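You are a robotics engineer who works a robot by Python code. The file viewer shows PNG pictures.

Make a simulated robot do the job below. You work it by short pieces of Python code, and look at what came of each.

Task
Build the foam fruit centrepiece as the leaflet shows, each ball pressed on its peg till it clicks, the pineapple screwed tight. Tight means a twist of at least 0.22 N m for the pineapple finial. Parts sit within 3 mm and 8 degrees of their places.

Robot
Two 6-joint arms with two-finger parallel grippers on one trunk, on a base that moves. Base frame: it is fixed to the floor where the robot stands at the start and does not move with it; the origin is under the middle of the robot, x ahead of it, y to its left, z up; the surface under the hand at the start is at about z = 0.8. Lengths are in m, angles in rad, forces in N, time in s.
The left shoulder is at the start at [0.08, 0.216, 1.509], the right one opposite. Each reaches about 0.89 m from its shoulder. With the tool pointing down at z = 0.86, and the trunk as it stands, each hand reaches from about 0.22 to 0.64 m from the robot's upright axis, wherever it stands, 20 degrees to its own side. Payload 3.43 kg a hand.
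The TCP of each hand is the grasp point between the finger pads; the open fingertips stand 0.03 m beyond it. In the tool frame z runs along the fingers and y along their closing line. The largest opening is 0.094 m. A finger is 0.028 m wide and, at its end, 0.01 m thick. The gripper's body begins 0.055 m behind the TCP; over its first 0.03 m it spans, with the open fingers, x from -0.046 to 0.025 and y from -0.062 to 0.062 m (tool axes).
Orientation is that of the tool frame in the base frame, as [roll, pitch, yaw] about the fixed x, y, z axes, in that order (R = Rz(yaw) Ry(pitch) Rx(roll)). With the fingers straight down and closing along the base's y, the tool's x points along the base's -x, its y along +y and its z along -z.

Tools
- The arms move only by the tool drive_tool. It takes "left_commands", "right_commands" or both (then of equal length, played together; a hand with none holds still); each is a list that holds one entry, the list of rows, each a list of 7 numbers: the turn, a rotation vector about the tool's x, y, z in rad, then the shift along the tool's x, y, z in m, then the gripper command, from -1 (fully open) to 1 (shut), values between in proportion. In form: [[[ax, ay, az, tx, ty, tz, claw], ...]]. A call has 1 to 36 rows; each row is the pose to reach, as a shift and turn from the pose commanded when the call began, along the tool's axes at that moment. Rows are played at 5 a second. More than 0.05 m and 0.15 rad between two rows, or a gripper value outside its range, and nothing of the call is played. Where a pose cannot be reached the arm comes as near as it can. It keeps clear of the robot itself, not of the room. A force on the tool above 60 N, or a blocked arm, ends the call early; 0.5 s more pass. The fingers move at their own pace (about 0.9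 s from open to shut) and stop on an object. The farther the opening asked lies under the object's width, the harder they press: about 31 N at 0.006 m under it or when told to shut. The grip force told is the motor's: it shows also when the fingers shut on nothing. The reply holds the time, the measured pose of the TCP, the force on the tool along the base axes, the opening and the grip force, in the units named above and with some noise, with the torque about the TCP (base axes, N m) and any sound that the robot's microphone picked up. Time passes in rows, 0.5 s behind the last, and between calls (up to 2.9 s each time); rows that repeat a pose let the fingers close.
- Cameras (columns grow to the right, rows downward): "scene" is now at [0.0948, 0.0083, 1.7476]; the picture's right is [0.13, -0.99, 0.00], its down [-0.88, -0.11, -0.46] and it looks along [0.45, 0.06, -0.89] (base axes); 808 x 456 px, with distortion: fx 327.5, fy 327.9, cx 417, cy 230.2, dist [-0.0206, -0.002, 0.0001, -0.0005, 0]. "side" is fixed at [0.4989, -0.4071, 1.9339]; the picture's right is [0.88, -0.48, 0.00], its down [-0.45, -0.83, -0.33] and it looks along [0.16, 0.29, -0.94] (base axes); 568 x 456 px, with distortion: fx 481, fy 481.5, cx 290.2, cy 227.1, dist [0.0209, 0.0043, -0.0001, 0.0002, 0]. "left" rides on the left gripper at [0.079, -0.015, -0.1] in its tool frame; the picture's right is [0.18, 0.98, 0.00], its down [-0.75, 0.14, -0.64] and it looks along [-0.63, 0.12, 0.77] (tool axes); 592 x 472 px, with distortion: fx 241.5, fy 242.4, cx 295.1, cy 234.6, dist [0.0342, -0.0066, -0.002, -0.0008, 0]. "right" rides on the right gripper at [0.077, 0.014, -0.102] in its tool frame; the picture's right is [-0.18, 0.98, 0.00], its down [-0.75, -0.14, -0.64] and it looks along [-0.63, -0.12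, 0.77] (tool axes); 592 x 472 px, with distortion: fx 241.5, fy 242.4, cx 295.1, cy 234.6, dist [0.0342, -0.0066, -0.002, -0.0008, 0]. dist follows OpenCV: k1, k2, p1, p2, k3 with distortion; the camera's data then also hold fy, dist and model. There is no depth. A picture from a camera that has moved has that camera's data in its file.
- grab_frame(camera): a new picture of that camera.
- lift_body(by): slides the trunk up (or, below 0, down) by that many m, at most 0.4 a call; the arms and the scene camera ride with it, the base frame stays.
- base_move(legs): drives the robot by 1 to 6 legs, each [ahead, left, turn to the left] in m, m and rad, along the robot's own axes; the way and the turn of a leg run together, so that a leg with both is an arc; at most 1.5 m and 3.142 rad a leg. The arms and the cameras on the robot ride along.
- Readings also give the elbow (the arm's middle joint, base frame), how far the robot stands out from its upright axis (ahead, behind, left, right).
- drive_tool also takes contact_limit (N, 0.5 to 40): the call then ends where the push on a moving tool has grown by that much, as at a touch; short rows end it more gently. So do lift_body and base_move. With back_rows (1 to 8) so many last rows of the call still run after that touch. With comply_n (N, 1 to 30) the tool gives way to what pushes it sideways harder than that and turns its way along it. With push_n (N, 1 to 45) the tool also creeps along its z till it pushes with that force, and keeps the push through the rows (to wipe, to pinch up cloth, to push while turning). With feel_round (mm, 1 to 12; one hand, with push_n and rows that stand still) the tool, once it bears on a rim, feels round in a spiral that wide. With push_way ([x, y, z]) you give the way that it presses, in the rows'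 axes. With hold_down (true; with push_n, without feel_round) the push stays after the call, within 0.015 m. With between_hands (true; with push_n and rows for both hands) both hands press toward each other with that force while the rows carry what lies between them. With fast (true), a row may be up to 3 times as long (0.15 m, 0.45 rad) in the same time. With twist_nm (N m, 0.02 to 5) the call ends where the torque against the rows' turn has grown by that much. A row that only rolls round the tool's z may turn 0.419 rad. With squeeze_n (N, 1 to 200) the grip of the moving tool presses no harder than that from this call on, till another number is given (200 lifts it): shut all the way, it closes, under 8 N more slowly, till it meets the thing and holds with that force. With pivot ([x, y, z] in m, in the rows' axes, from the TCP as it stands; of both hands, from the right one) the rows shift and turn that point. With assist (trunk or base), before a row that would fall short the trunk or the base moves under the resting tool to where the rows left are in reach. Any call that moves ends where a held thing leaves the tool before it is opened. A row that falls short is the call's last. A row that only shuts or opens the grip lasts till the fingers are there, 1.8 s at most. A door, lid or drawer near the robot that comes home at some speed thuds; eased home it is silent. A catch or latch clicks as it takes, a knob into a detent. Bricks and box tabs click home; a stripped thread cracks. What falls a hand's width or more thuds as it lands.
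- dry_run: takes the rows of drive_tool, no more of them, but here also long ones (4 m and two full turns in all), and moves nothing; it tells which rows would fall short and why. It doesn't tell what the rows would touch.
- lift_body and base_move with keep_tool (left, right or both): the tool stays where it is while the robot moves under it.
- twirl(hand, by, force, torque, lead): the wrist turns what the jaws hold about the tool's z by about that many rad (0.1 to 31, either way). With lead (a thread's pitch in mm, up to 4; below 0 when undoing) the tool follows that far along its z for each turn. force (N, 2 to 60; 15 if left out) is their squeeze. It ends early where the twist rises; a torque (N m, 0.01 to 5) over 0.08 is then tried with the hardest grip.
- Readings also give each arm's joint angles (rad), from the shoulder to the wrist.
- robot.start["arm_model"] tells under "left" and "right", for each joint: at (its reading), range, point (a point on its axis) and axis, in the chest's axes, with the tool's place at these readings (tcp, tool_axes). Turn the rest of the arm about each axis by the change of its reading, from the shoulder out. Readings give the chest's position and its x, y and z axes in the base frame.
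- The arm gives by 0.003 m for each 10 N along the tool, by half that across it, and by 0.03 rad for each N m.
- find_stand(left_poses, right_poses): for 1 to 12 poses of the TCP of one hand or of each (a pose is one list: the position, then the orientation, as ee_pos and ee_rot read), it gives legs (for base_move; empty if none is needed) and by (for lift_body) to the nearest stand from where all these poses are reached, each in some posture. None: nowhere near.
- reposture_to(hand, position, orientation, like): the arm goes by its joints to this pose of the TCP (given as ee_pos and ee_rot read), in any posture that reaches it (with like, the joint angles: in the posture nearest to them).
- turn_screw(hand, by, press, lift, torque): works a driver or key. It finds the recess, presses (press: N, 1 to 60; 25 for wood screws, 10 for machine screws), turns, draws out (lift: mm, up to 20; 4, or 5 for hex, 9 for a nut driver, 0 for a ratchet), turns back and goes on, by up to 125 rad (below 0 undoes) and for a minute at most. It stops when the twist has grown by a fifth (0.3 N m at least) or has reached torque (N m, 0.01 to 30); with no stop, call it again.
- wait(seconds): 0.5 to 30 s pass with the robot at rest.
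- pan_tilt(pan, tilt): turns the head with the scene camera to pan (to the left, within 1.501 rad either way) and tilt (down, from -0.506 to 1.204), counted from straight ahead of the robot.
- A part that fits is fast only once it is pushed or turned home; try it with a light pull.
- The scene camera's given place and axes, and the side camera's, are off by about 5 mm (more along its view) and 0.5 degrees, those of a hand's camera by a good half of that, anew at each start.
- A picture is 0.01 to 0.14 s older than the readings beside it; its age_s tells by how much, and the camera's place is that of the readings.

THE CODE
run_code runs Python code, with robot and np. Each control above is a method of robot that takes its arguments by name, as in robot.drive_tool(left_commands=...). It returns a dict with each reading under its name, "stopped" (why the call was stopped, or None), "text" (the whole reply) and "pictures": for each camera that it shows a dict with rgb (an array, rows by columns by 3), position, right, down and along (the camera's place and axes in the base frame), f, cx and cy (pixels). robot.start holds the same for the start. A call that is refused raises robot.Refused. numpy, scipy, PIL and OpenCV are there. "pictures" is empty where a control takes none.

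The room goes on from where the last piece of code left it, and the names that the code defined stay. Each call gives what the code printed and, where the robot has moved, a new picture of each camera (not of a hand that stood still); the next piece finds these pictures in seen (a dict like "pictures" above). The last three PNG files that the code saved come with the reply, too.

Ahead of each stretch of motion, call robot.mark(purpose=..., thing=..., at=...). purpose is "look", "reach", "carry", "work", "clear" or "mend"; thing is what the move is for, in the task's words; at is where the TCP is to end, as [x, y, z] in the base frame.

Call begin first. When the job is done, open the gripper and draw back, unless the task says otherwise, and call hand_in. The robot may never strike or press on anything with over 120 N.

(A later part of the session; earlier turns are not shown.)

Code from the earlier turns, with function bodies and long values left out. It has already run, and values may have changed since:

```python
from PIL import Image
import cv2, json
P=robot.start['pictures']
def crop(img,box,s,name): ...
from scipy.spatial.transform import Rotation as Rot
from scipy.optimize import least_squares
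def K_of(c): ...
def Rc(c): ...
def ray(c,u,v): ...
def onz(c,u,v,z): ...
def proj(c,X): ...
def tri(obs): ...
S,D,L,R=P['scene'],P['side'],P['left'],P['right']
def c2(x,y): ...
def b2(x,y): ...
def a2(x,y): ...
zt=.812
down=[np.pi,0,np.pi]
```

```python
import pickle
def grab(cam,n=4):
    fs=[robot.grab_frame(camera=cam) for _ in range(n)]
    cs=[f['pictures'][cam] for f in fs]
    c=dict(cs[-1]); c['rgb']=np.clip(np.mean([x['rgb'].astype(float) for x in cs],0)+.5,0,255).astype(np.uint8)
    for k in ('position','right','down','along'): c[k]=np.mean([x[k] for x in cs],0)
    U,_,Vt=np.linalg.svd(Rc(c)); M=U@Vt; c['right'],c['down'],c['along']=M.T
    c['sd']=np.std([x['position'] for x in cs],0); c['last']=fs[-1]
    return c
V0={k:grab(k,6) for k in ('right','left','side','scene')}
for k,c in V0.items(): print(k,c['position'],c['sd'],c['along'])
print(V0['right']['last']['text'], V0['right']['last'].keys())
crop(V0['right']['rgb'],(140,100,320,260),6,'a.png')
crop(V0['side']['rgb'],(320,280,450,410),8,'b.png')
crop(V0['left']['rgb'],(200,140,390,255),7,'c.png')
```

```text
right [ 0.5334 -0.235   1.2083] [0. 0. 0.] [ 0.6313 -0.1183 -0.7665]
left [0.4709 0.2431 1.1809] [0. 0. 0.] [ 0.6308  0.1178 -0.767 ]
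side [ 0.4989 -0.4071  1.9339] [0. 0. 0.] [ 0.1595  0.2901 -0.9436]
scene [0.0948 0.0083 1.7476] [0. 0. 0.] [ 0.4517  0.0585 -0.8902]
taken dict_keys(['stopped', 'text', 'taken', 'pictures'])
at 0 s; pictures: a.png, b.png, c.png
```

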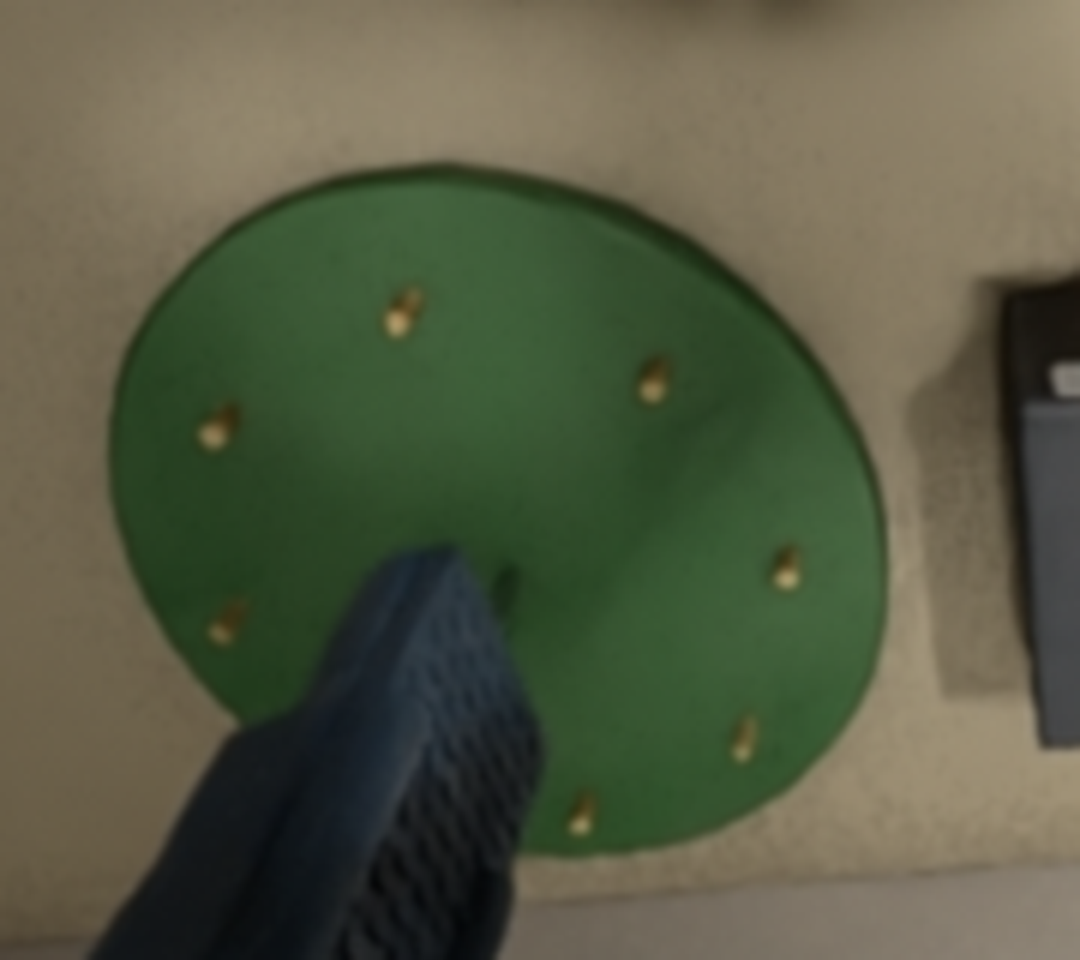

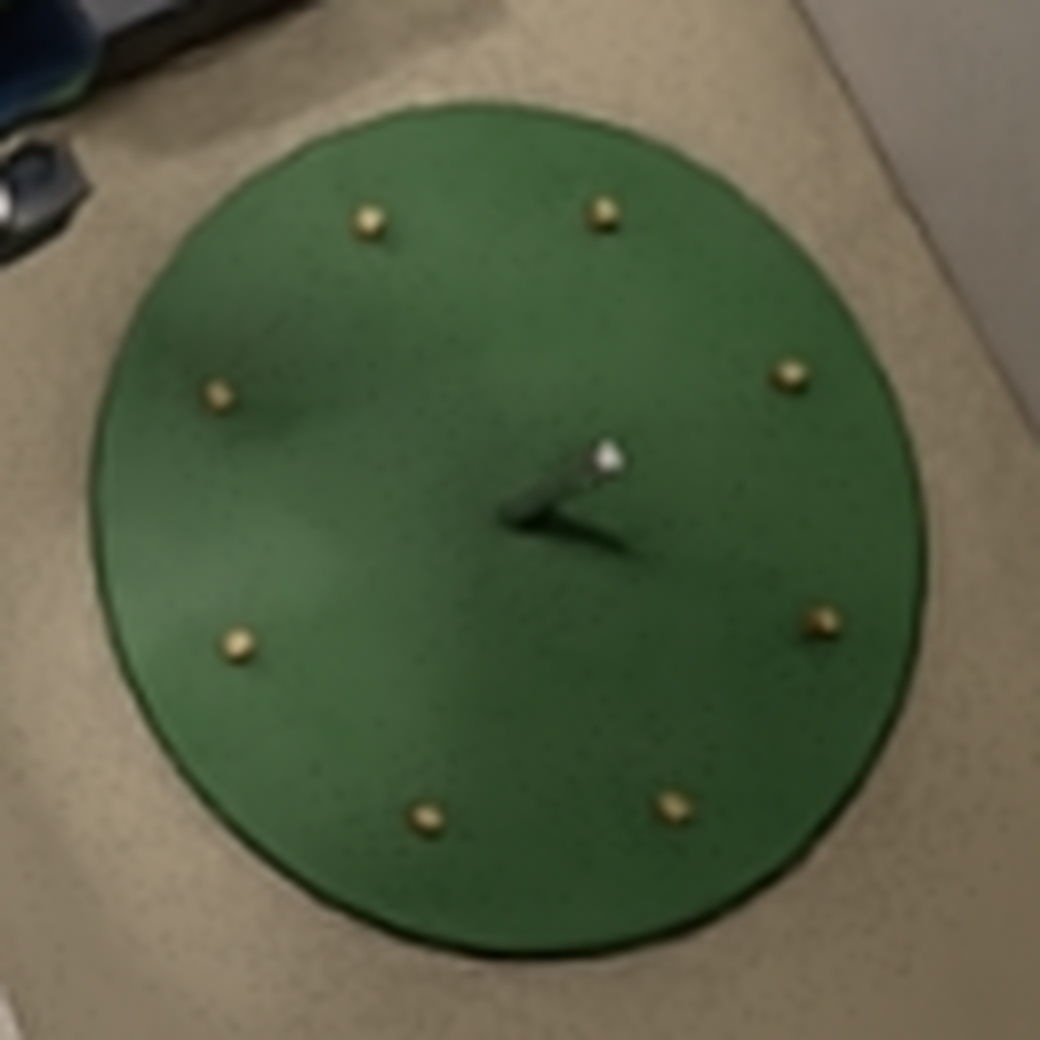

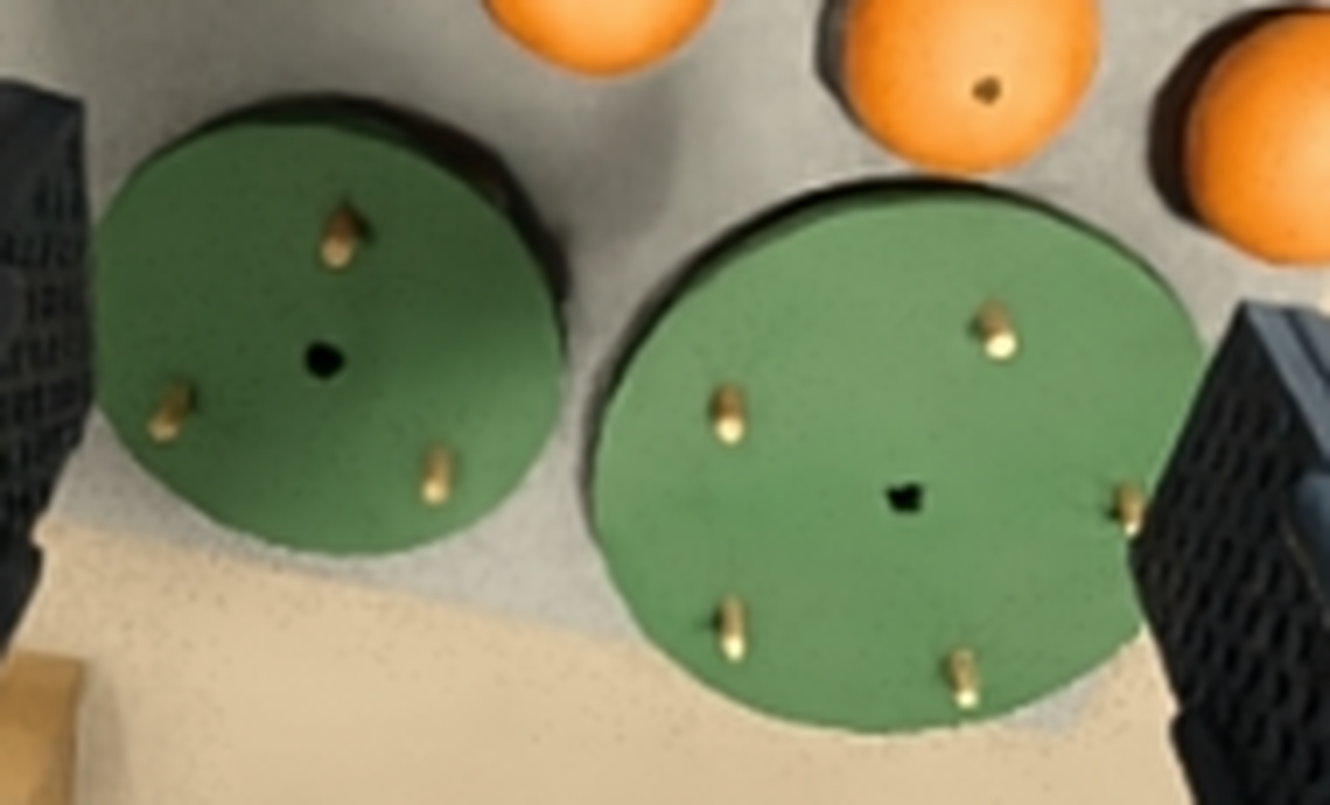

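```python
from scipy import ndimage as ndi
def rays(c,uv):
    uv=np.asarray(uv,float).reshape(-1,1,2)
    p=cv2.undistortPoints(uv,K_of(c),np.array(c['dist'],float))[:,0]
    d=np.c_[p,np.ones(len(p))]@Rc(c).T; return d/np.linalg.norm(d,axis=1)[:,None]
def samp(img,uv):
    uv=np.asarray(uv,float); sh=uv.shape[:-1]; uv=uv.reshape(-1,2)
    return np.stack([ndi.map_coordinates(img[...,k].astype(float),[uv[:,1],uv[:,0]],order=1,mode='nearest') for k in range(3)],-1).reshape(*sh,3)
def sphere_edge(c,X,r,span=.3,n=72,keep=None):
    """edge points of a ball near the predicted outline; returns direction, half angle, rms, pts"""
    o=np.array(c['position']); d=X-o; dist=np.linalg.norm(d); d=d/dist; al=np.arcsin(r/dist)
    H,W=c['rgb'].shape[:2]
    for it in range(3):
        e1=np.cross(d,c['down']); e1/=np.linalg.norm(e1); e2=np.cross(d,e1)
        ph=np.arange(n)*2*np.pi/n; sp=span if it==0 else span*.6
        s=np.linspace(1-sp,1+sp,61)*al
        dirs=np.cos(s)[None,:,None]*d+np.sin(s)[None,:,None]*(np.cos(ph)[:,None,None]*e1+np.sin(ph)[:,None,None]*e2)
        uv=proj(c,(o+dirs).reshape(-1,3)).reshape(n,61,2)
        col=samp(c['rgb'],uv)
        ch=col.max(-1)-col.min(-1)
        g=ndi.gaussian_filter1d(ch,1.2,axis=1,order=1)
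        k=np.argmin(g[:,2:-2],1)+2; i=np.arange(n); gg=-g[i,k]
        den=(g[i,k-1]-2*g[i,k]+g[i,k+1]); off=np.clip(.5*(g[i,k-1]-g[i,k+1])/np.where(abs(den)<1e-9,1e-9,den),-.5,.5)
        pts=uv[i,k]+off[:,None]*(uv[i,k+1]-uv[i,k-1])/2
        ok=(gg>.3*np.percentile(gg,75))&(pts[:,0]>2)&(pts[:,0]<W-3)&(pts[:,1]>2)&(pts[:,1]<H-3)
        if keep is not None: ok&=keep(pts)
        pts=pts[ok]; rr=rays(c,pts)
        def f(p):
            dd=d+p[0]*e1+p[1]*e2; dd/=np.linalg.norm(dd); return (np.arccos(np.clip(rr@dd,-1,1))-p[2])*c['f']
        q=least_squares(f,[0,0,al],loss='cauchy',f_scale=.3)
        d=d+q.x[0]*e1+q.x[1]*e2; d/=np.linalg.norm(d); al=q.x[2]
    inl=np.abs(q.fun)<.7
    return d,al,inl.sum(),pts[inl]
balls0=dict(o1=(407,840),o2=(577,475),o3=(527,357),o4=(473,238),a1=(461,981),a2=(741,866),a3=(358,705),a4=(495,652),
 l1=(603,925),l2=(548,787),l3=(631,604),l4=(311,580),l5=(220,335),p1=(686,736),p2=(398,410),p3=(353,292))
rad=dict(o=.025,a=.025,l=.0215,p=.018)
obs=[]
for n,xy in balls0.items():
    X=onz(D,*c2(*xy),.812+rad[n[0]]); line=f'{n} {X} '
    for cn in ('side','left','scene'):
        c=V0[cn]; u=proj(c,X)[0]
        if not(10<u[0]<c['rgb'].shape[1]-10 and 10<u[1]<c['rgb'].shape[0]-10): continue
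        if cn=='scene' and u[0]<345: continue
        d,al,ni,pts=sphere_edge(c,X,rad[n[0]],span=.45)
        uc=proj(c,c['position']+d)[0]
        line+=f'| {cn} {np.round(uc-u,1)} r={np.sin(al)*np.linalg.norm(X-c["position"]):.4f} n={ni}'
        if ni>35: obs.append((n,cn,uc))
    print(line)
pegD=[(370,221),(604,212),(791,374),(823,621),(674,806),(427,817),(239,645),(219,395)]
pegR=[(787,576),(742,748),(581,822),None,(222,632),(213,434),(398,323),(652,388)]
for i,(a,b) in enumerate(zip(pegD,pegR)):
    a=(320+a[0]/8-.5,280+a[1]/8-.5); obs.append((f'peg{i}','side',np.array(a)))
    if b:
        b=(140+b[0]/6-.5,100+b[1]/6-.5); obs.append((f'peg{i}','right',np.array(b)))
        print(i,tri([(D,*a),(R,*b)]))
```

```text
o1 [0.4208 0.1032 0.837 ] | side [-0.3 -0.5] r=0.0245 n=72| scene [-1.  -3.9] r=0.0245 n=72
o2 [0.5781 0.2448 0.837 ] | side [-0.6 -0.4] r=0.0248 n=69| left [ 3.4 -1.5] r=0.0252 n=72| scene [-1.  -3.7] r=0.0245 n=71
o3 [0.5847 0.3202 0.837 ] | side [-0.6 -0.8] r=0.0247 n=71| left [ 4.3 -1.1] r=0.0252 n=72
o4 [0.59  0.4   0.837] | side [ 0.3 -1.1] r=0.0236 n=44| left [ 2.1 -0.3] r=0.0250 n=72
a1 [0.4144 0.025  0.837 ] | side [-0.6 -0.5] r=0.0247 n=72| scene [-1.7 -3.7] r=0.0243 n=72
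a2 [0.557 0.013 0.837] | side [-0.2 -0.2] r=0.0245 n=72| left [ 5.1 -0.8] r=0.0254 n=72| scene [-1.  -3.4] r=0.0241 n=72
a3 [0.4285 0.1804 0.837 ] | side [-0.4 -0.3] r=0.0246 n=71| scene [-1.  -3.6] r=0.0244 n=72
a4 [0.4998 0.1741 0.837 ] | side [-0.2 -0.2] r=0.0245 n=72| left [ 4.2 -1.3] r=0.0252 n=72| scene [-0.8 -3.6] r=0.0242 n=72
l1 [0.4855 0.0193 0.8335] | side [-0.2 -0.4] r=0.0204 n=71| scene [-1.2 -3.5] r=0.0204 n=70
l2 [0.4924 0.097  0.8335] | side [-0.1 -0.2] r=0.0206 n=71| left [ 4.9 -0.6] r=0.0212 n=49| scene [-0.8 -3.5] r=0.0200 n=72
l3 [0.571  0.1672 0.8335] | side [-0.3 -0.3] r=0.0207 n=72| left [ 3.9 -1.3] r=0.0213 n=72| scene [-0.6 -3.7] r=0.0196 n=69
l4 [0.4349 0.2571 0.8335] | side [-0.6 -0.6] r=0.0204 n=69| scene [-1.1 -3.8] r=0.0202 n=72
l5 [0.4494 0.4117 0.8335] | side [-0.6 -0.4] r=0.0207 n=72| left [ 3.6 -1.7] r=0.0211 n=72
p1 [0.5639 0.0904 0.83  ] | side [-0.4 -0.4] r=0.0175 n=72| left [ 4.1 -0.9] r=0.0180 n=71| scene [-1.  -3.4] r=0.0169 n=72
p2 [0.5131 0.3283 0.83  ] | side [-0.6 -0.7] r=0.0174 n=71| left [ 3.5 -1. ] r=0.0177 n=70
p3 [0.521 0.405 0.83 ] | side [-1.1 -0.3] r=0.0168 n=71| left [ 4.3 -2.1] r=0.0173 n=62
0 (array([ 0.7445, -0.3205,  0.8324]), [array([ 0.1, -0.8]), array([-0.8, -0.6])])
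1 (array([ 0.8043, -0.3507,  0.8325]), [array([ 0.1, -0.7]), array([-0.7, -0.4])])
2 (array([ 0.8267, -0.4143,  0.8296]), [array([ 0.2, -0.8]), array([-0.8, -0.5])])
4 (array([ 0.7341, -0.4961,  0.829 ]), [array([ 0.5, -0.8]), array([-0.9, -0.8])])
5 (array([ 0.6737, -0.4665,  0.8286]), [array([ 0.6, -0.8]), array([-0.9, -1.1])])
6 (array([ 0.6526, -0.4029,  0.8291]), [array([ 0.7, -0.9]), array([-1.2, -1.5])])
7 (array([ 0.6817, -0.342 ,  0.8311]), [array([ 0.3, -0.7]), array([-0.8, -0.8])])
at 0 s; pictures: none, as the robot has not moved
```

```python
def adj(c,p):
    c2_=dict(c); M=Rc(c)@Rot.from_rotvec(p[3:6]).as_matrix()
    c2_['position']=np.array(c['position'])+Rc(c)@p[:3]; c2_['right'],c2_['down'],c2_['along']=M.T; return c2_
bobs=[]
for n,xy in balls0.items():
    X=onz(D,*c2(*xy),.812+rad[n[0]])
    for cn in ('side','left','scene'):
        c=V0[cn]; u=proj(c,X)[0]
        if not(10<u[0]<c['rgb'].shape[1]-10 and 10<u[1]<c['rgb'].shape[0]-10): continue
        if cn=='scene' and u[0]<345: continue
        d,al,ni,pts=sphere_edge(c,X,rad[n[0]],span=.45)
        if ni>55: bobs.append((n,cn,proj(c,c['position']+d)[0],al))
names=list(balls0); cams=['side','left','scene','right']
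pobs=[o for o in obs if o[0].startswith('peg')]
extra=[('mh','side',c2(700,241)),('mh','left',(200+905/7-.5,140+497/7-.5)),('th','side',c2(800,462)),('th','left',(200+324/7-.5,140+360/7-.5)),('th','scene',(300+502/6-.5,100+539/6-.5)),('mh','scene',(300+253/6-.5,100+491/6-.5)),
 ('wt','side',c2(431,499)),('wt','left',(40+783/3-.5,212/3-.5)),('wt','scene',(300+328/6-.5,100+788/6-.5)),('bt','side',c2(241,416)),('bt','left',(40+1086/3-.5,22/3-.5))]
en=['mh','th','wt','bt']
def unpack(x):
    cp={c:x[6*i:6*i+6] for i,c in enumerate(cams)}; k=24
    zm=x[k]; rr=dict(o=x[k+1],a=x[k+1],l=x[k+2],p=x[k+3]); k+=4
    B={n:np.r_[x[k+2*i:k+2*i+2],zm+rr[n[0]]] for i,n in enumerate(names)}; k+=32
    ring=x[k:k+5]; k+=5
    E={n:x[k+3*i:k+3*i+3] for i,n in enumerate(en)}
    return cp,zm,rr,B,ring,E
def res(x):
    cp,zm,rr,B,ring,E=unpack(x); C={c:adj(V0[c],cp[c]) for c in cams}; r=[]
    for n,cn,u,al in bobs:
        r+=list((proj(C[cn],B[n])[0]-u)/.2); r.append((np.arcsin(rr[n[0]]/np.linalg.norm(B[n]-C[cn]['position']))-al)*C[cn]['f']/.3)
    for n,cn,u in pobs:
        a=ring[4]-int(n[3:])*np.pi/4; X=[ring[0]+ring[3]*np.cos(a),ring[1]+ring[3]*np.sin(a),ring[2]]
        r+=list((proj(C[cn],X)[0]-u)/.3)
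    for n,cn,u in extra: r+=list((proj(C[cn],E[n])[0]-u)/.4)
    for c in cams:
        s=1 if c in('side','scene') else .55
        r+=list(cp[c][:3]/(np.array([.003,.003,.006])*s)); r+=list(cp[c][3:]/(.005*s))
    return np.array(r)
x0=np.r_[np.zeros(24),.81,.025,.021,.018,np.concatenate([onz(D,*c2(*balls0[n]),.835)[:2] for n in names]),.739,-.408,.83,.088,1.5,.697,.347,.82,.684,.2,.82,.506,.256,.85,.44,.34,.86]
q=least_squares(res,x0,x_scale=.001); cp,zm,rr,B,ring,E=unpack(q.x)
print(np.sqrt(np.mean(q.fun**2)),cp,zm,rr,ring,np.degrees(ring[4]),E,sep='\n')
for n in B: print(n,B[n])
Dc=adj(V0['side'],cp['side']); Sc=adj(V0['scene'],cp['scene']); Rc0=adj(V0['right'],cp['right']); Lc0=adj(V0['left'],cp['left'])
print('leaflet TL',tri([(Dc,*c2(750,930)),(Sc,*a2(215,250))]))
print('rod top',[onz(Dc,320+607/8-.5,280+457/8-.5,z) for z in (.9,.93,.96)])
print('wall line',[onz(Dc,u,v,zm-.002) for u,v in ((276,22),(320+790/8,280),(450,280+420/8),(510,452))],[onz(Rc0,u,v,zm-.002) for u,v in ((140,257.5),(320,244.5),(590,222))])
print('disc rim',[np.linalg.norm(onz(Dc,320+u/8-.5,280+v/8-.5,zm+.008)[:2]-ring[:2]) for u,v in ((92,500),(925,560),(480,102),(540,958))])
```

```text
0.5112740591698564
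{'side': array([-0.0007, -0.0015,  0.0015, -0.0001,  0.0022, -0.0013]), 'left': array([-0.0003,  0.0013,  0.0032, -0.0008, -0.0003, -0.001 ]), 'scene': array([-0.    ,  0.0021, -0.0022, -0.0085, -0.0001, -0.0048]), 'right': array([-0.0006, -0.0007, -0.0018,  0.0001, -0.0003,  0.0003])}
0.8066641751001608
{'o': np.float64(0.024999885320332173), 'a': np.float64(0.024999885320332173), 'l': np.float64(0.02089902743981359), 'p': np.float64(0.01778565373929869)}
[ 0.7407 -0.4088  0.8286  0.0879  1.5025]
86.0886188859469
{'mh': array([0.6981, 0.345 , 0.8293]), 'th': array([0.6854, 0.2005, 0.8297]), 'wt': array([0.508 , 0.2556, 0.8556]), 'bt': array([0.4433, 0.3386, 0.8655])}
o1 [0.4229 0.1067 0.8317]
o2 [0.5799 0.2492 0.8317]
o3 [0.5868 0.3267 0.8317]
o4 [0.5936 0.4045 0.8317]
a1 [0.4159 0.0291 0.8317]
a2 [0.5595 0.0163 0.8317]
a3 [0.4298 0.1842 0.8317]
a4 [0.5016 0.1778 0.8317]
l1 [0.4878 0.0227 0.8276]
l2 [0.4947 0.1001 0.8276]
l3 [0.5733 0.1713 0.8276]
l4 [0.4364 0.2623 0.8276]
l5 [0.4505 0.4167 0.8276]
p1 [0.5663 0.0939 0.8244]
p2 [0.515  0.3333 0.8244]
p3 [0.5216 0.411  0.8244]
leaflet TL (array([ 0.5388, -0.097 ,  1.0611]), [array([ 0. , -0.2]), array([0.1, 0.1])])
rod top [array([ 0.7525, -0.409 ,  0.9   ]), array([ 0.7451, -0.4089,  0.93  ]), array([ 0.7378, -0.4088,  0.96  ])]
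wall line [array([0.9599, 0.5139, 0.8047]), array([ 0.8972, -0.3246,  0.8047]), array([ 0.8912, -0.4616,  0.8047]), array([ 0.8578, -0.7261,  0.8047])] [array([ 0.8672, -0.6676,  0.8047]), array([ 0.9037, -0.2478,  0.8047]), array([0.9437, 0.2976, 0.8047])]
disc rim [np.float64(0.11804992850550476), np.float64(0.11707258220876021), np.float64(0.11730847206638374), np.float64(0.1184648217096864)]
at 0 s; pictures: none, as the robot has not moved
```

```python
crop(S['rgb'],(80,130,320,260),5,'a.png')
crop(D['rgb'],(80,0,280,130),6,'b.png')
crop(D['rgb'],(270,210,360,330),8,'c.png')
for u,v in ((115,178),(175,187),(280,205)): 
    X=onz(Sc,u,v,0); print(X,'wall x at y=-0.41:',X[0]-.083*(X[1]+.41))
```

```text
[1.0761 2.1504 0.    ] wall x at y=-0.41: 0.863637503080144
[1.0609 1.7116 0.    ] wall x at y=-0.41: 0.8847705387963642
[1.0204 0.9891 0.    ] wall x at y=-0.41: 0.9042774728853812
at 0 s; pictures: a.png, b.png, c.png
```

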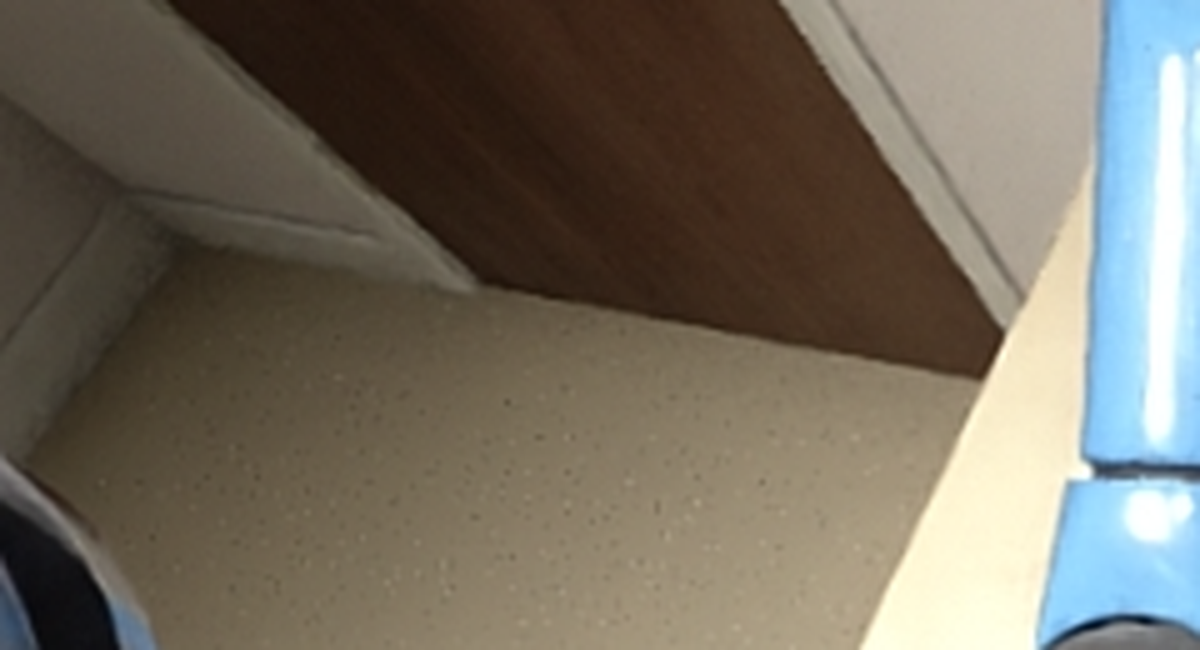

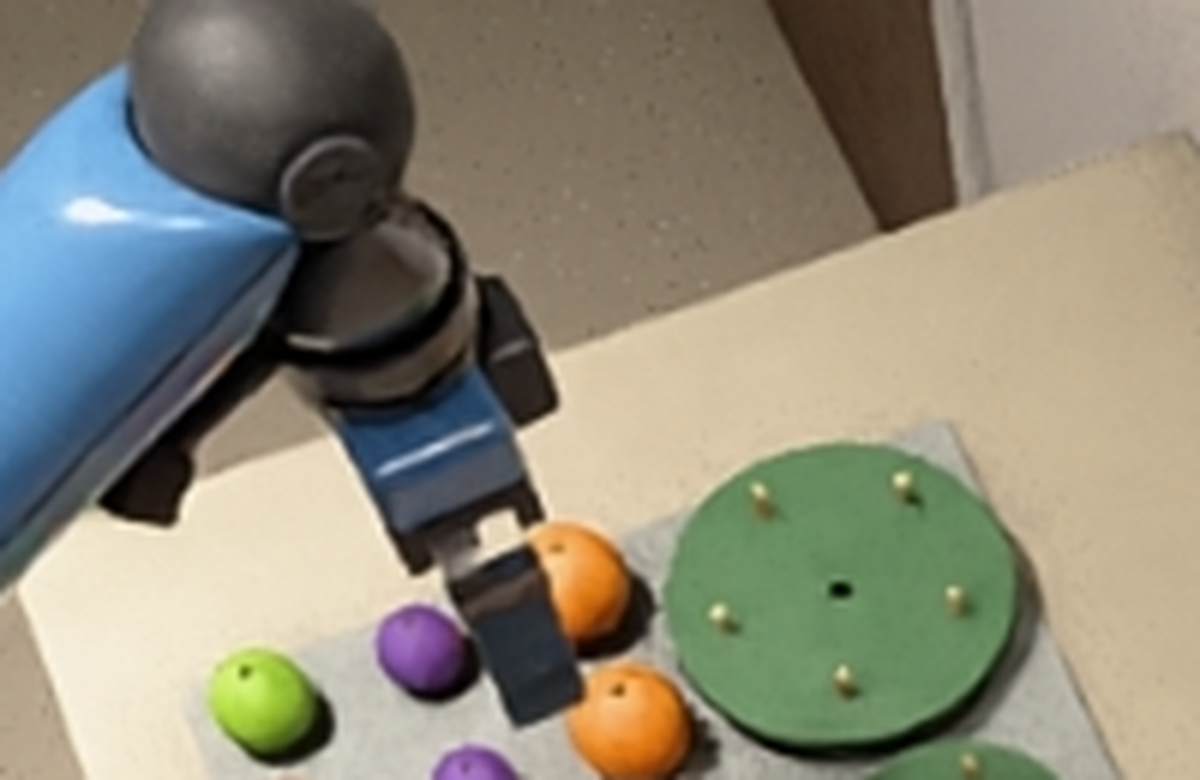

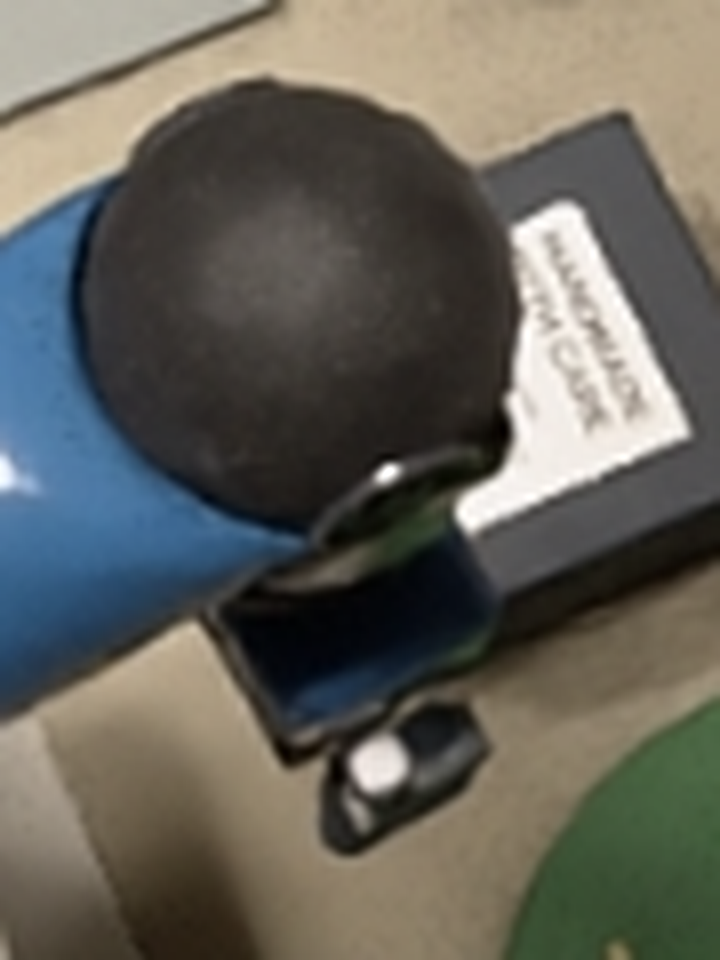

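```python
def s6(x,y): return 300+x/6-.5,100+y/6-.5
print('red top',tri([(Dc,*c2(1210,330)),(Sc,*s6(757,125))]))
print('yellow top',tri([(Dc,*c2(1294,461)),(Sc,*s6(927,115)),(Rc0,520,298)]))
print('rack corner',tri([(Dc,*c2(1243,735)),(Sc,*s6(980,380))]))
print('rack corner2',tri([(Dc,*c2(1088,415)),(Sc,*s6(655,322))]))
print('pine top',tri([(Dc,*c2(908,607)),(Sc,*s6(751,488)),(Lc0,40+255/3,598/3)]))
print('pine foot',onz(Dc,*c2(925,705),zm+.003),onz(Sc,*s6(745,600),zm+.003),onz(Rc0,508,109,zm+.003))
print('printer',tri([(Dc,*c2(1338,873)),(Sc,*a2(240,77))]),tri([(Dc,*c2(1448,1095)),(Sc,*a2(417,107)),(Rc0,313,224)]))
print('leaf TR',onz(Sc,*a2(1097,408),1.061),'BL',onz(Sc,*a2(132,695),.808))
for px in ((0,269),(0,304),(152,299)): print(px,[onz(Dc,*px,z)[:2] for z in (.3,.8,1.2,1.5)])
for px in ((0,424),(0,434),(47,428),(160,383)): print(px,[onz(Dc,*px,z)[:2] for z in (.3,.8,1.2,1.5)])

AM=robot.start['arm_model']['right']
def fk(q,AM=AM):
    T=np.eye(4); pts=[]
    for i in range(7):
        ax=np.array(AM['axis'][i]); p=np.array(AM['point'][i])
        pts.append((T@np.r_[p,1])[:3])
        if not ax.any(): continue
        M=Rot.from_rotvec(ax/np.linalg.norm(ax)*(q[i]-AM['at'][i])).as_matrix()
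        A=np.eye(4);A[:3,:3]=M;A[:3,3]=p-M@p;T=T@A
    return (T@np.r_[AM['tcp'],1])[:3],T[:3,:3]@np.array(AM['tool_axes']).T,pts
pt=np.array(AM['point']); v1=pt[3]-pt[1]; v2=pt[5]-pt[3]
L1,L2=np.linalg.norm(v1),np.linalg.norm(v2); oa=np.arctan2(np.hypot(*v1[:2]),-v1[2])-AM['at'][1]; ob=np.arctan2(np.hypot(*v2[:2]),-v2[2])-AM['at'][1]-AM['at'][3]
print(L1,L2,oa,ob)
def Rz(a): return np.array([[np.cos(a),-np.sin(a),0],[np.sin(a),np.cos(a),0],[0,0,1]])
def Ry(a): return np.array([[np.cos(a),0,np.sin(a)],[0,1,0],[-np.sin(a),0,np.cos(a)]])
def Rx(a): return np.array([[1,0,0],[0,np.cos(a),-np.sin(a)],[0,np.sin(a),np.cos(a)]])
RD=np.diag([-1.,1,-1])
def Rt(yaw,tilt=0,roll=0): return Rz(yaw)@Ry(-tilt)@Rx(roll)@RD   # tilt>0: fingers point ahead (away from the camera side)
def ik(p,Rm,Sh,hd):
    W=p-.205*Rm[:,2]; d=W-Sh; r=np.hypot(d[0],d[1]); Dd=np.linalg.norm(d); h=np.arctan2(d[1],d[0])
    Dc_=min(Dd,L1+L2-1e-6); line=np.arctan2(r,-d[2])
    a=line-np.arccos((L1**2+Dc_**2-L2**2)/(2*L1*Dc_)); b=line+np.arccos((L2**2+Dc_**2-L1**2)/(2*L2*Dc_))
    u=np.array([np.cos(h),np.sin(h),0]); El=Sh+L1*(np.sin(a)*u-np.cos(a)*np.array([0,0,1]))
    q2=a-oa; q4=b-ob-q2; s=q2+q4
    f=np.sin(s)*u-np.cos(s)*np.array([0,0,1]); n=np.array([np.sin(h),-np.cos(h),0])
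    z=Rm[:,2]; q6=-np.arccos(np.clip(f@z,-1,1)); n2=np.cross(z,f); n2/=np.linalg.norm(n2)
    q5=np.arctan2(np.cross(n,n2)@f,n@n2); q7=np.arctan2(np.cross(-n2,Rm[:,1])@z,-n2@Rm[:,1])
    return np.array([-((h-hd+np.pi)%(2*np.pi)-np.pi),q2,0,q4,q5,q6,q7]),El,W,Dd
Sh0=np.array([.0795,-.2156,0])
for _ in range(3):
    p=np.array([.45,-.1,-.6])+np.random.randn(3)*.04; Rm=Rt(np.random.randn()*.6,np.random.randn()*.2,.1)
    qq,El,W,Dd=ik(p,Rm,Sh0,0); pp,RR,_=fk(qq); print(qq,pp-p,Rot.from_matrix(RR.T@Rm).magnitude())
```

```text
red top (array([0.8489, 0.0809, 0.994 ]), [array([-0. ,  0.3]), array([-0.1, -0.2])])
yellow top (array([ 0.8381, -0.0061,  1.0229]), [array([ 0. , -0.1]), array([ 0.1, -0.1]), array([ 0. , -0.4])])
rack corner (array([ 0.7983, -0.0547,  0.8702]), [array([ 0. , -0.3]), array([0.1, 0.1])])
rack corner2 (array([0.8171, 0.1325, 0.8686]), [array([-0. ,  0.4]), array([-0.2, -0.2])])
pine top (array([0.6796, 0.0614, 0.9117]), [array([-0.3,  0.7]), array([-0.2,  0.1]), array([0.5, 1.5])])
pine foot [0.6814 0.0567 0.8097] [0.6758 0.0615 0.8097] [0.6822 0.0565 0.8097]
printer (array([ 0.802 , -0.1369,  0.8694]), [array([ 0. , -0.1]), array([0., 0.])]) (array([ 0.7894, -0.2528,  0.8742]), [array([-0.1, -0.4]), array([-0. ,  0.1]), array([-0.5,  0. ])])
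leaf TR [ 0.5083 -0.5188  1.061 ] BL [ 0.3879 -0.1002  0.808 ]
(0, 269) [array([-0.1758,  0.443 ]), array([0.0309, 0.1833]), array([ 0.1962, -0.0244]), array([ 0.3202, -0.1802])]
(0, 304) [array([-0.2128,  0.3249]), array([0.0052, 0.1014]), array([ 0.1796, -0.0774]), array([ 0.3104, -0.2115])]
(152, 299) [array([0.2403, 0.094 ]), array([ 0.3196, -0.0588]), array([ 0.383, -0.181]), array([ 0.4305, -0.2727])]
(0, 424) [array([-0.3253, -0.0394]), array([-0.0728, -0.1514]), array([ 0.1291, -0.241 ]), array([ 0.2806, -0.3081])]
(0, 434) [array([-0.3337, -0.0672]), array([-0.0787, -0.1707]), array([ 0.1253, -0.2534]), array([ 0.2783, -0.3155])]
(47, 428) [array([-0.2032, -0.1212]), array([ 0.0119, -0.2081]), array([ 0.1839, -0.2776]), array([ 0.313 , -0.3298])]
(160, 383) [array([ 0.1553, -0.1691]), array([ 0.2606, -0.2414]), array([ 0.3448, -0.2992]), array([ 0.408 , -0.3425])]
0.3643199829819934 0.3197752648345397 0.10192253629047576 -0.11555297697846223
[-0.3761  0.134   0.      1.4196  0.095  -1.4993  0.9331] [0.0001 0.     0.0002] 0.0004314038223941966
[-0.1998  0.0791  0.      1.4907  0.0874 -1.5204  0.4271] [0.0001 0.     0.0002] 0.00042608419509210205
[-0.4205  0.2897  0.      1.0336  0.1479 -1.5389  0.2021] [ 0.0001 -0.      0.0002] 0.00043318377396463524
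at 0 s; pictures: none, as the robot has not moved
```

```python
TL=np.array([.539,-.097]); TR=np.array([.508,-.519]); et=(TR-TL)/np.linalg.norm(TR-TL); en_=np.array([-et[1],et[0]])
def sd_poly(p,poly):
    d=np.full(len(p),1e9); ins=np.ones(len(p),bool)
    for i in range(len(poly)):
        a,b=poly[i],poly[(i+1)%len(poly)]; e=b-a; w=p-a; t=np.clip(w@e/(e@e),0,1)
        d=np.minimum(d,np.linalg.norm(w-t[:,None]*e,axis=1)); ins&=(e[0]*w[:,1]-e[1]*w[:,0])>=0
    return np.where(ins,-d,d)
LP=np.array([[-.155,.805],[.035,.805],[.003,1.062],[-.005,1.062]])
def sd_leaf(X):
    w=X[:,:2]-TL; s=w@et; d2=sd_poly(np.c_[w@en_,X[:,2]],LP); ds=np.maximum(-s,s-.423)
    return np.where((d2>0)&(ds>0),np.hypot(d2,ds),np.maximum(d2,ds))
def sd_box(X,c,h,yaw=-.08):
    w=np.abs((X-c)@Rz(yaw))-h; return np.linalg.norm(np.maximum(w,0),axis=1)+np.minimum(w.max(1),0)
def sd_cyl(X,c,r,z0,z1):
    a=np.linalg.norm(X[:,:2]-c[:2],axis=1)-r; b=np.maximum(z0-X[:,2],X[:,2]-z1)
    return np.where((a>0)&(b>0),np.hypot(a,b),np.maximum(a,b))
CEN=np.array([.7407,-.4088]); ZB=.813
def sd_wall(X): return (.891+.08*(X[:,1]+.41)-X[:,0])*.997
OBS=dict(leaf=sd_leaf,wall=sd_wall,rod=lambda X:sd_cyl(X,CEN,.004,.8,.95),
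  printer=lambda X:sd_box(X,np.array([.74,-.19,.84]),np.array([.062,.06,.038])),
  rack=lambda X:np.minimum(np.minimum(sd_box(X,np.array([.835,.037,.84]),np.array([.03,.096,.032])),sd_cyl(X,np.array([.838,-.006]),.03,.8,1.025)),sd_cyl(X,np.array([.849,.081]),.016,.8,1.0)))
def boxpts(x,y,z,st=.012):
    g=np.meshgrid(*[np.linspace(a,b,max(2,int(np.ceil((b-a)/st))+1)) for a,b in (x,y,z)],indexing='ij'); p=np.stack(g,-1).reshape(-1,3)
    lo=np.array([x[0],y[0],z[0]]);hi=np.array([x[1],y[1],z[1]]); return p[((np.abs(p-lo)<1e-9)|(np.abs(p-hi)<1e-9)).any(1)]
def grip_pts(w):
    p=[boxpts((-.025,.025),(-.048,.048),(-.115,-.055)),boxpts((-.046,-.025),(-.022,.022),(-.12,-.065))]
    for s in (1,-1):
        p.append(boxpts((-.014,.014),(w/2,w/2+.010),(0,.03),.007)*[1,s,1]); p.append(boxpts((-.014,.014),(w/2,w/2+.016),(-.055,0),.008)*[1,s,1])
    p=np.vstack(p); sp=np.array([[.082,.015,-.108,.022],[.062,.01,-.125,.016],[.042,.005,-.138,.016],[0,0,-.135,.036],[0,0,-.17,.034]])
    return np.vstack([p,sp[:,:3]]),np.r_[np.zeros(len(p)),sp[:,3]]
_gp={}
def clear(p,Rm,Sh,hd,w=.062,extra={},arm=True,skip=()):
    w=round(w,3)
    if w not in _gp: _gp[w]=grip_pts(w)
    g,gr=_gp[w]; X=p+g@Rm.T; qq,El,W,Dd=ik(p,Rm,Sh,hd); out={}
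    t=np.linspace(0,1,22)[:,None]; A=np.vstack([W+(El-W)*t,El+(Sh-El)*t]); Ar=np.r_[np.linspace(.037,.044,22),np.linspace(.045,.055,22)]
    for n,f in {**OBS,**extra}.items():
        if n in skip: continue
        out[n]=(f(X)-gr).min()
        if arm and n in('leaf','wall','rack'): out['arm_'+n]=(f(A)-Ar).min()
    return out,qq,Dd
PA=np.radians(86.1-45*np.arange(8))
def pegxy(k): return CEN+.088*np.array([np.cos(PA[k]),np.sin(PA[k])])
def ballsd(cs,r): 
    cs=np.array(cs); return lambda X:(np.linalg.norm(X[:,None]-cs[None],axis=2)-r).min(1)
HD=np.radians(30)
def best_for(k,Sh,nb,tilts=(0,),yaws=np.radians(np.arange(-120,121,15)),show=False):
    c=np.r_[pegxy(k),ZB+.025]; ex={'nb':ballsd([np.r_[pegxy((k+s)%8),ZB+.025] for s in (1,-1)],.025)} if nb else {}
    best=(-9,)
    for tl in tilts:
        for y in yaws:
            Rm=Rt(y,np.radians(tl)); p=c-.017*Rm[:,2]
            o,qq,Dd=clear(p,Rm,Sh,HD,extra=ex)
            sc=min(o['arm_leaf'],o['leaf'],o['wall']*1.5,o['rod']*1.5,o.get('nb',1)*2.5,o['printer']*1.5,(.685-Dd)*1.5,(2.0+qq[5])*.3,.035)-abs(tl)*1e-4
            if sc>best[0]: best=(round(sc,4),round(np.degrees(y)),tl,round(Dd,3),{a:round(b,3) for a,b in o.items() if b<.04})
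    return best
for Sh in ([.30,-.12,1.42],[.34,-.15,1.45],[.34,-.10,1.42],[.30,-.2,1.44],[.35,-.22,1.47]):
    print(Sh)
    for k in range(8): print('  ',k,best_for(k,np.array(Sh),k%2==1,tilts=(-20,-10,0,10,20)))
```

```text
[0.3, -0.12, 1.42]
   0 (np.float64(0.0217), 15, -20, np.float64(0.665), {'rod': np.float64(0.038), 'printer': np.float64(0.016)})
   1 (np.float64(0.0325), 120, 0, np.float64(0.663), {'wall': np.float64(0.032), 'rod': np.float64(0.034), 'nb': np.float64(0.017)})
   2 (np.float64(0.0253), 120, -20, np.float64(0.658), {'arm_leaf': np.float64(0.028), 'wall': np.float64(0.018), 'rod': np.float64(0.021)})
   3 (np.float64(0.0074), 15, 20, np.float64(0.679), {'rod': np.float64(0.027), 'nb': np.float64(0.005)})
   4 (np.float64(0.0255), 90, -10, np.float64(0.66), {'arm_leaf': np.float64(0.028), 'rod': np.float64(0.018)})
   5 (np.float64(0.0195), -30, -10, np.float64(0.657), {'arm_leaf': np.float64(0.021), 'rod': np.float64(0.031), 'nb': np.float64(0.011)})
   6 (np.float64(0.0021), -30, -20, np.float64(0.646), {'arm_leaf': np.float64(0.004), 'rod': np.float64(0.008)})
   7 (np.float64(-0.0011), -30, -20, np.float64(0.639), {'arm_leaf': np.float64(0.001), 'rod': np.float64(0.003), 'nb': np.float64(0.001)})
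[0.34, -0.15, 1.45]
   0 (0.033, -30, -20, np.float64(0.655), {'rod': np.float64(0.027), 'printer': np.float64(0.024)})
   1 (np.float64(0.0347), -60, 0, np.float64(0.641), {'arm_leaf': np.float64(0.035), 'wall': np.float64(0.035), 'rod': np.float64(0.034), 'nb': np.float64(0.017)})
   2 (0.034, -30, 10, np.float64(0.65), {'wall': np.float64(0.024), 'rod': np.float64(0.03)})
   3 (np.float64(0.0206), 30, 20, np.float64(0.67), {'rod': np.float64(0.034), 'nb': np.float64(0.014)})
   4 (0.035, -120, 0, np.float64(0.654), {'rod': np.float64(0.029)})
   5 (np.float64(0.022), -60, -20, np.float64(0.669), {'rod': np.float64(0.037), 'nb': np.float64(0.014)})
   6 (np.float64(0.0009), -30, -20, np.float64(0.625), {'arm_leaf': np.float64(0.003), 'rod': np.float64(0.008)})
   7 (np.float64(-0.0005), -30, -20, np.float64(0.619), {'arm_leaf': np.float64(0.001), 'rod': np.float64(0.003), 'nb': np.float64(0.001)})
[0.34, -0.1, 1.42]
   0 (np.float64(0.0315), -30, -20, np.float64(0.656), {'arm_leaf': np.float64(0.034), 'rod': np.float64(0.027), 'printer': np.float64(0.024)})
   1 (np.float64(0.021), -60, -10, np.float64(0.67), {'wall': np.float64(0.022), 'arm_wall': np.float64(0.03), 'rod': np.float64(0.034), 'nb': np.float64(0.016)})
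   2 (np.float64(0.0321), -30, 10, np.float64(0.653), {'arm_leaf': np.float64(0.033), 'wall': np.float64(0.024), 'rod': np.float64(0.03)})
   3 (np.float64(0.0115), 15, 10, np.float64(0.677), {'rod': np.float64(0.027), 'nb': np.float64(0.006)})
   4 (0.034, -120, 10, np.float64(0.66), {'arm_leaf': np.float64(0.037), 'rod': np.float64(0.03)})
   5 (np.float64(0.0117), -45, -10, np.float64(0.647), {'arm_leaf': np.float64(0.013), 'rod': np.float64(0.036), 'nb': np.float64(0.02)})
   6 (np.float64(-0.0066), -30, -20, np.float64(0.632), {'arm_leaf': np.float64(-0.005), 'rod': np.float64(0.008)})
   7 (np.float64(-0.013), -30, -20, np.float64(0.621), {'arm_leaf': np.float64(-0.011), 'rod': np.float64(0.003), 'nb': np.float64(0.001)})
[0.3, -0.2, 1.44]
   0 (np.float64(0.0277), 0, -20, np.float64(0.665), {'arm_wall': np.float64(0.038), 'rod': np.float64(0.036), 'printer': np.float64(0.021)})
   1 (0.035, -60, 0, np.float64(0.651), {'arm_leaf': np.float64(0.038), 'wall': np.float64(0.035), 'rod': np.float64(0.034), 'nb': np.float64(0.017)})
   2 (0.034, -30, 10, np.float64(0.656), {'wall': np.float64(0.024), 'rod': np.float64(0.03)})
   3 (np.float64(0.0304), 30, 20, np.float64(0.663), {'arm_leaf': np.float64(0.036), 'rod': np.float64(0.034), 'nb': np.float64(0.014)})
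   4 (np.float64(0.0328), 75, 10, np.float64(0.662), {'arm_leaf': np.float64(0.039)})
   5 (np.float64(0.0298), -45, -20, np.float64(0.664), {'arm_leaf': np.float64(0.035), 'rod': np.float64(0.036), 'nb': np.float64(0.018)})
   6 (np.float64(-0.0082), -30, -20, np.float64(0.623), {'arm_leaf': np.float64(-0.006), 'rod': np.float64(0.008)})
   7 (np.float64(-0.0042), -15, -20, np.float64(0.624), {'arm_leaf': np.float64(-0.002), 'rod': np.float64(0.004), 'nb': np.float64(0.0)})
[0.35, -0.22, 1.47]
   0 (0.033, -30, -20, np.float64(0.642), {'rod': np.float64(0.027), 'printer': np.float64(0.024)})
   1 (np.float64(0.0332), 120, 0, np.float64(0.628), {'arm_leaf': np.float64(0.033), 'wall': np.float64(0.032), 'rod': np.float64(0.034), 'nb': np.float64(0.017)})
   2 (np.float64(0.0336), -30, 10, np.float64(0.632), {'arm_leaf': np.float64(0.035), 'wall': np.float64(0.024), 'rod': np.float64(0.03)})
   3 (0.035, 30, 0, np.float64(0.659), {'wall': np.float64(0.037), 'rod': np.float64(0.034), 'nb': np.float64(0.017)})
   4 (0.034, -45, -10, np.float64(0.658), {'rod': np.float64(0.032)})
   5 (np.float64(0.0275), -45, -20, np.float64(0.642), {'arm_leaf': np.float64(0.03), 'rod': np.float64(0.036), 'nb': np.float64(0.018)})
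   6 (np.float64(-0.0025), -30, -20, np.float64(0.603), {'arm_leaf': np.float64(-0.001), 'rod': np.float64(0.008)})
   7 (np.float64(-0.0003), -30, -20, np.float64(0.603), {'arm_leaf': np.float64(0.002), 'rod': np.float64(0.003), 'nb': np.float64(0.001)})
at 0 s; pictures: none, as the robot has not moved
```

```python
def arm_clear(Ws,Sh):
    d=Ws-Sh; r=np.hypot(d[:,0],d[:,1]); Dd=np.linalg.norm(d,axis=1); Dq=np.minimum(Dd,L1+L2-1e-6)
    a=np.arctan2(r,-d[:,2])-np.arccos((L1**2+Dq**2-L2**2)/(2*L1*Dq))
    El=Sh+L1*np.c_[np.sin(a)*d[:,0]/r,np.sin(a)*d[:,1]/r,-np.cos(a)]
    t=np.linspace(0,1,16)[None,:,None]; A=np.concatenate([Ws[:,None]+(El-Ws)[:,None]*t,El[:,None]+(Sh-El)[:,None]*t[:,:8]],1)
    Ar=np.r_[np.linspace(.037,.044,16),np.linspace(.045,.05,8)]
    return (sd_leaf(A.reshape(-1,3)).reshape(len(Ws),-1)-Ar).min(1),Dd
CAND={}
for k in range(8):
  for nb in (0,1):
    c=np.r_[pegxy(k),ZB+.025]; ex={'nb':ballsd([np.r_[pegxy((k+s)%8),ZB+.025] for s in (1,-1)],.025)} if nb else {}
    Lst=[]
    for tl in (-20,-15,-10,0,10,15,20):
        for y in range(-130,131,10):
            Rm=Rt(np.radians(y),np.radians(tl)); p=c-.017*Rm[:,2]
            o,_,_=clear(p,Rm,np.array([.3,-.1,1.5]),HD,extra=ex,arm=False)
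            sc=min(o['leaf'],o['wall']*1.7,o['rod']*1.7,o.get('nb',1)*3,o['printer']*1.7,.04)
            if sc>.015: Lst.append([y,tl,sc,*(p-.205*Rm[:,2])])
    CAND[k,nb]=np.array(Lst)
def stand_eval(sx,sy,par,maxt=20):
    out=[]
    for k in range(8):
        C=CAND[k,int(k%2==par)]; C=C[abs(C[:,1])<=maxt]; best=(-9,)
        for sz in np.arange(1.509,1.29,-.02):
            ac,Dd=arm_clear(C[:,3:],np.array([sx,sy,sz])); sc=np.minimum(np.minimum(ac,C[:,2]),(.69-Dd)*1.6)-abs(C[:,1])*1e-4
            i=sc.argmax()
            if sc[i]>best[0]+1e-3: best=(round(float(sc[i]),3),int(C[i,0]),int(C[i,1]),round(float(sz),2))
        out.append(best)
    return out
for maxt in (0,20):
  for sx in (.20,.24,.28,.32,.36):
    for sy in (-.05,-.12,-.19,-.26):
        print(maxt,sx,sy,[[int(b[0]*1000) for b in stand_eval(sx,sy,par,maxt)] for par in (0,1)])
```

```text
0 0.2 -0.05 [[19, -51, -125, -136, -80, 6, 12, 25], [19, -51, -125, -136, -80, 6, 12, 25]]
0 0.2 -0.12 [[22, -9, -76, -79, -16, 16, 23, 30], [22, -9, -76, -79, -16, 16, 23, 30]]
0 0.2 -0.19 [[28, 15, -36, -29, 15, 27, 28, 27], [28, 15, -36, -29, 15, 27, 28, 27]]
0 0.2 -0.26 [[26, 19, -6, 11, 27, 29, 16, 33], [26, 19, -6, 11, 27, 29, 16, 33]]
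0 0.24 -0.05 [[28, 2, -73, -88, -34, 19, 19, 32], [28, 2, -73, -88, -34, 19, 19, 32]]
0 0.24 -0.12 [[33, 21, -22, -27, 20, 21, 28, 34], [33, 21, -22, -27, 20, 21, 28, 34]]
0 0.24 -0.19 [[38, 24, 20, 16, 26, 32, 15, 24], [40, 24, 20, 16, 26, 32, 15, 24]]
0 0.24 -0.26 [[37, 29, 21, 26, 30, 32, 6, 17], [37, 29, 21, 26, 30, 32, 6, 17]]
0 0.28 -0.05 [[38, 29, -23, -40, 9, 26, 32, 31], [40, 29, -23, -40, 9, 26, 32, 31]]
0 0.28 -0.12 [[38, 30, 19, 22, 23, 34, 21, 25], [40, 30, 19, 22, 23, 34, 21, 25]]
0 0.28 -0.19 [[38, 40, 21, 30, 34, 37, 8, 14], [40, 40, 21, 30, 34, 37, 8, 14]]
0 0.28 -0.26 [[38, 40, 21, 37, 40, 20, 1, 8], [40, 40, 21, 37, 40, 20, 1, 8]]
0 0.32 -0.05 [[38, 31, 21, 5, 25, 30, 34, 32], [40, 31, 21, 5, 25, 30, 34, 32]]
0 0.32 -0.12 [[38, 40, 21, 30, 31, 35, 14, 16], [40, 40, 21, 30, 31, 35, 14, 16]]
0 0.32 -0.19 [[38, 40, 21, 35, 40, 26, 3, 8], [39, 40, 21, 35, 40, 26, 3, 8]]
0 0.32 -0.26 [[32, 40, 21, 40, 40, 13, -2, 3], [32, 40, 21, 40, 40, 13, -2, 3]]
0 0.36 -0.05 [[38, 40, 21, 24, 33, 40, 27, 25], [40, 40, 21, 24, 33, 40, 27, 25]]
0 0.36 -0.12 [[38, 40, 21, 40, 40, 40, 10, 11], [39, 40, 21, 40, 40, 40, 10, 11]]
0 0.36 -0.19 [[27, 40, 21, 40, 40, 21, 1, 5], [27, 40, 21, 40, 40, 21, 1, 5]]
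0 0.36 -0.26 [[22, 40, 21, 40, 40, 9, -3, 1], [22, 40, 21, 40, 40, 9, -3, 1]]
20 0.2 -0.05 [[23, 16, -50, -32, 7, 15, 20, 25], [24, 16, -23, -85, 9, 15, 20, 25]]
20 0.2 -0.12 [[30, 21, -9, 12, 14, 21, 23, 30], [30, 21, 14, -20, 16, 20, 26, 30]]
20 0.2 -0.19 [[32, 27, 11, 18, 23, 28, 28, 32], [32, 26, 18, 10, 23, 27, 29, 31]]
20 0.2 -0.26 [[31, 26, 19, 23, 27, 31, 28, 34], [34, 27, 22, 18, 27, 29, 31, 33]]
20 0.24 -0.05 [[30, 26, 3, 10, 15, 23, 27, 32], [32, 25, 15, -40, 15, 20, 27, 32]]
20 0.24 -0.12 [[35, 30, 19, 20, 23, 29, 31, 37], [37, 30, 20, 15, 25, 24, 31, 37]]
20 0.24 -0.19 [[37, 37, 21, 27, 29, 32, 29, 39], [39, 36, 28, 23, 31, 32, 35, 39]]
20 0.24 -0.26 [[37, 38, 23, 32, 33, 34, 24, 39], [38, 39, 31, 31, 37, 34, 33, 39]]
20 0.28 -0.05 [[37, 36, 20, 17, 22, 30, 32, 38], [40, 35, 24, 2, 22, 26, 34, 39]]
20 0.28 -0.12 [[37, 38, 23, 28, 31, 34, 33, 39], [39, 38, 31, 25, 34, 34, 39, 39]]
20 0.28 -0.19 [[38, 40, 22, 36, 38, 39, 32, 38], [40, 40, 34, 33, 38, 39, 34, 38]]
20 0.28 -0.26 [[38, 40, 23, 38, 39, 39, 15, 38], [40, 40, 39, 38, 39, 39, 27, 38]]
20 0.32 -0.05 [[37, 38, 23, 30, 28, 34, 34, 39], [39, 38, 29, 19, 31, 34, 36, 39]]
20 0.32 -0.12 [[38, 40, 22, 39, 38, 38, 36, 38], [40, 40, 39, 31, 38, 38, 36, 38]]
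20 0.32 -0.19 [[38, 39, 23, 38, 39, 39, 20, 38], [39, 39, 39, 38, 39, 39, 34, 35]]
20 0.32 -0.26 [[37, 39, 23, 40, 40, 38, 10, 38], [39, 39, 39, 39, 40, 38, 17, 28]]
20 0.36 -0.05 [[38, 40, 23, 39, 37, 39, 37, 39], [40, 40, 36, 31, 37, 39, 39, 38]]
20 0.36 -0.12 [[38, 39, 23, 39, 39, 40, 35, 38], [39, 39, 39, 40, 40, 40, 38, 34]]
20 0.36 -0.19 [[37, 40, 23, 40, 40, 39, 15, 32], [39, 40, 39, 40, 40, 39, 25, 22]]
20 0.36 -0.26 [[37, 40, 23, 40, 40, 38, 6, 25], [38, 40, 39, 40, 40, 38, 14, 21]]
at 0 s; pictures: none, as the robot has not moved
```

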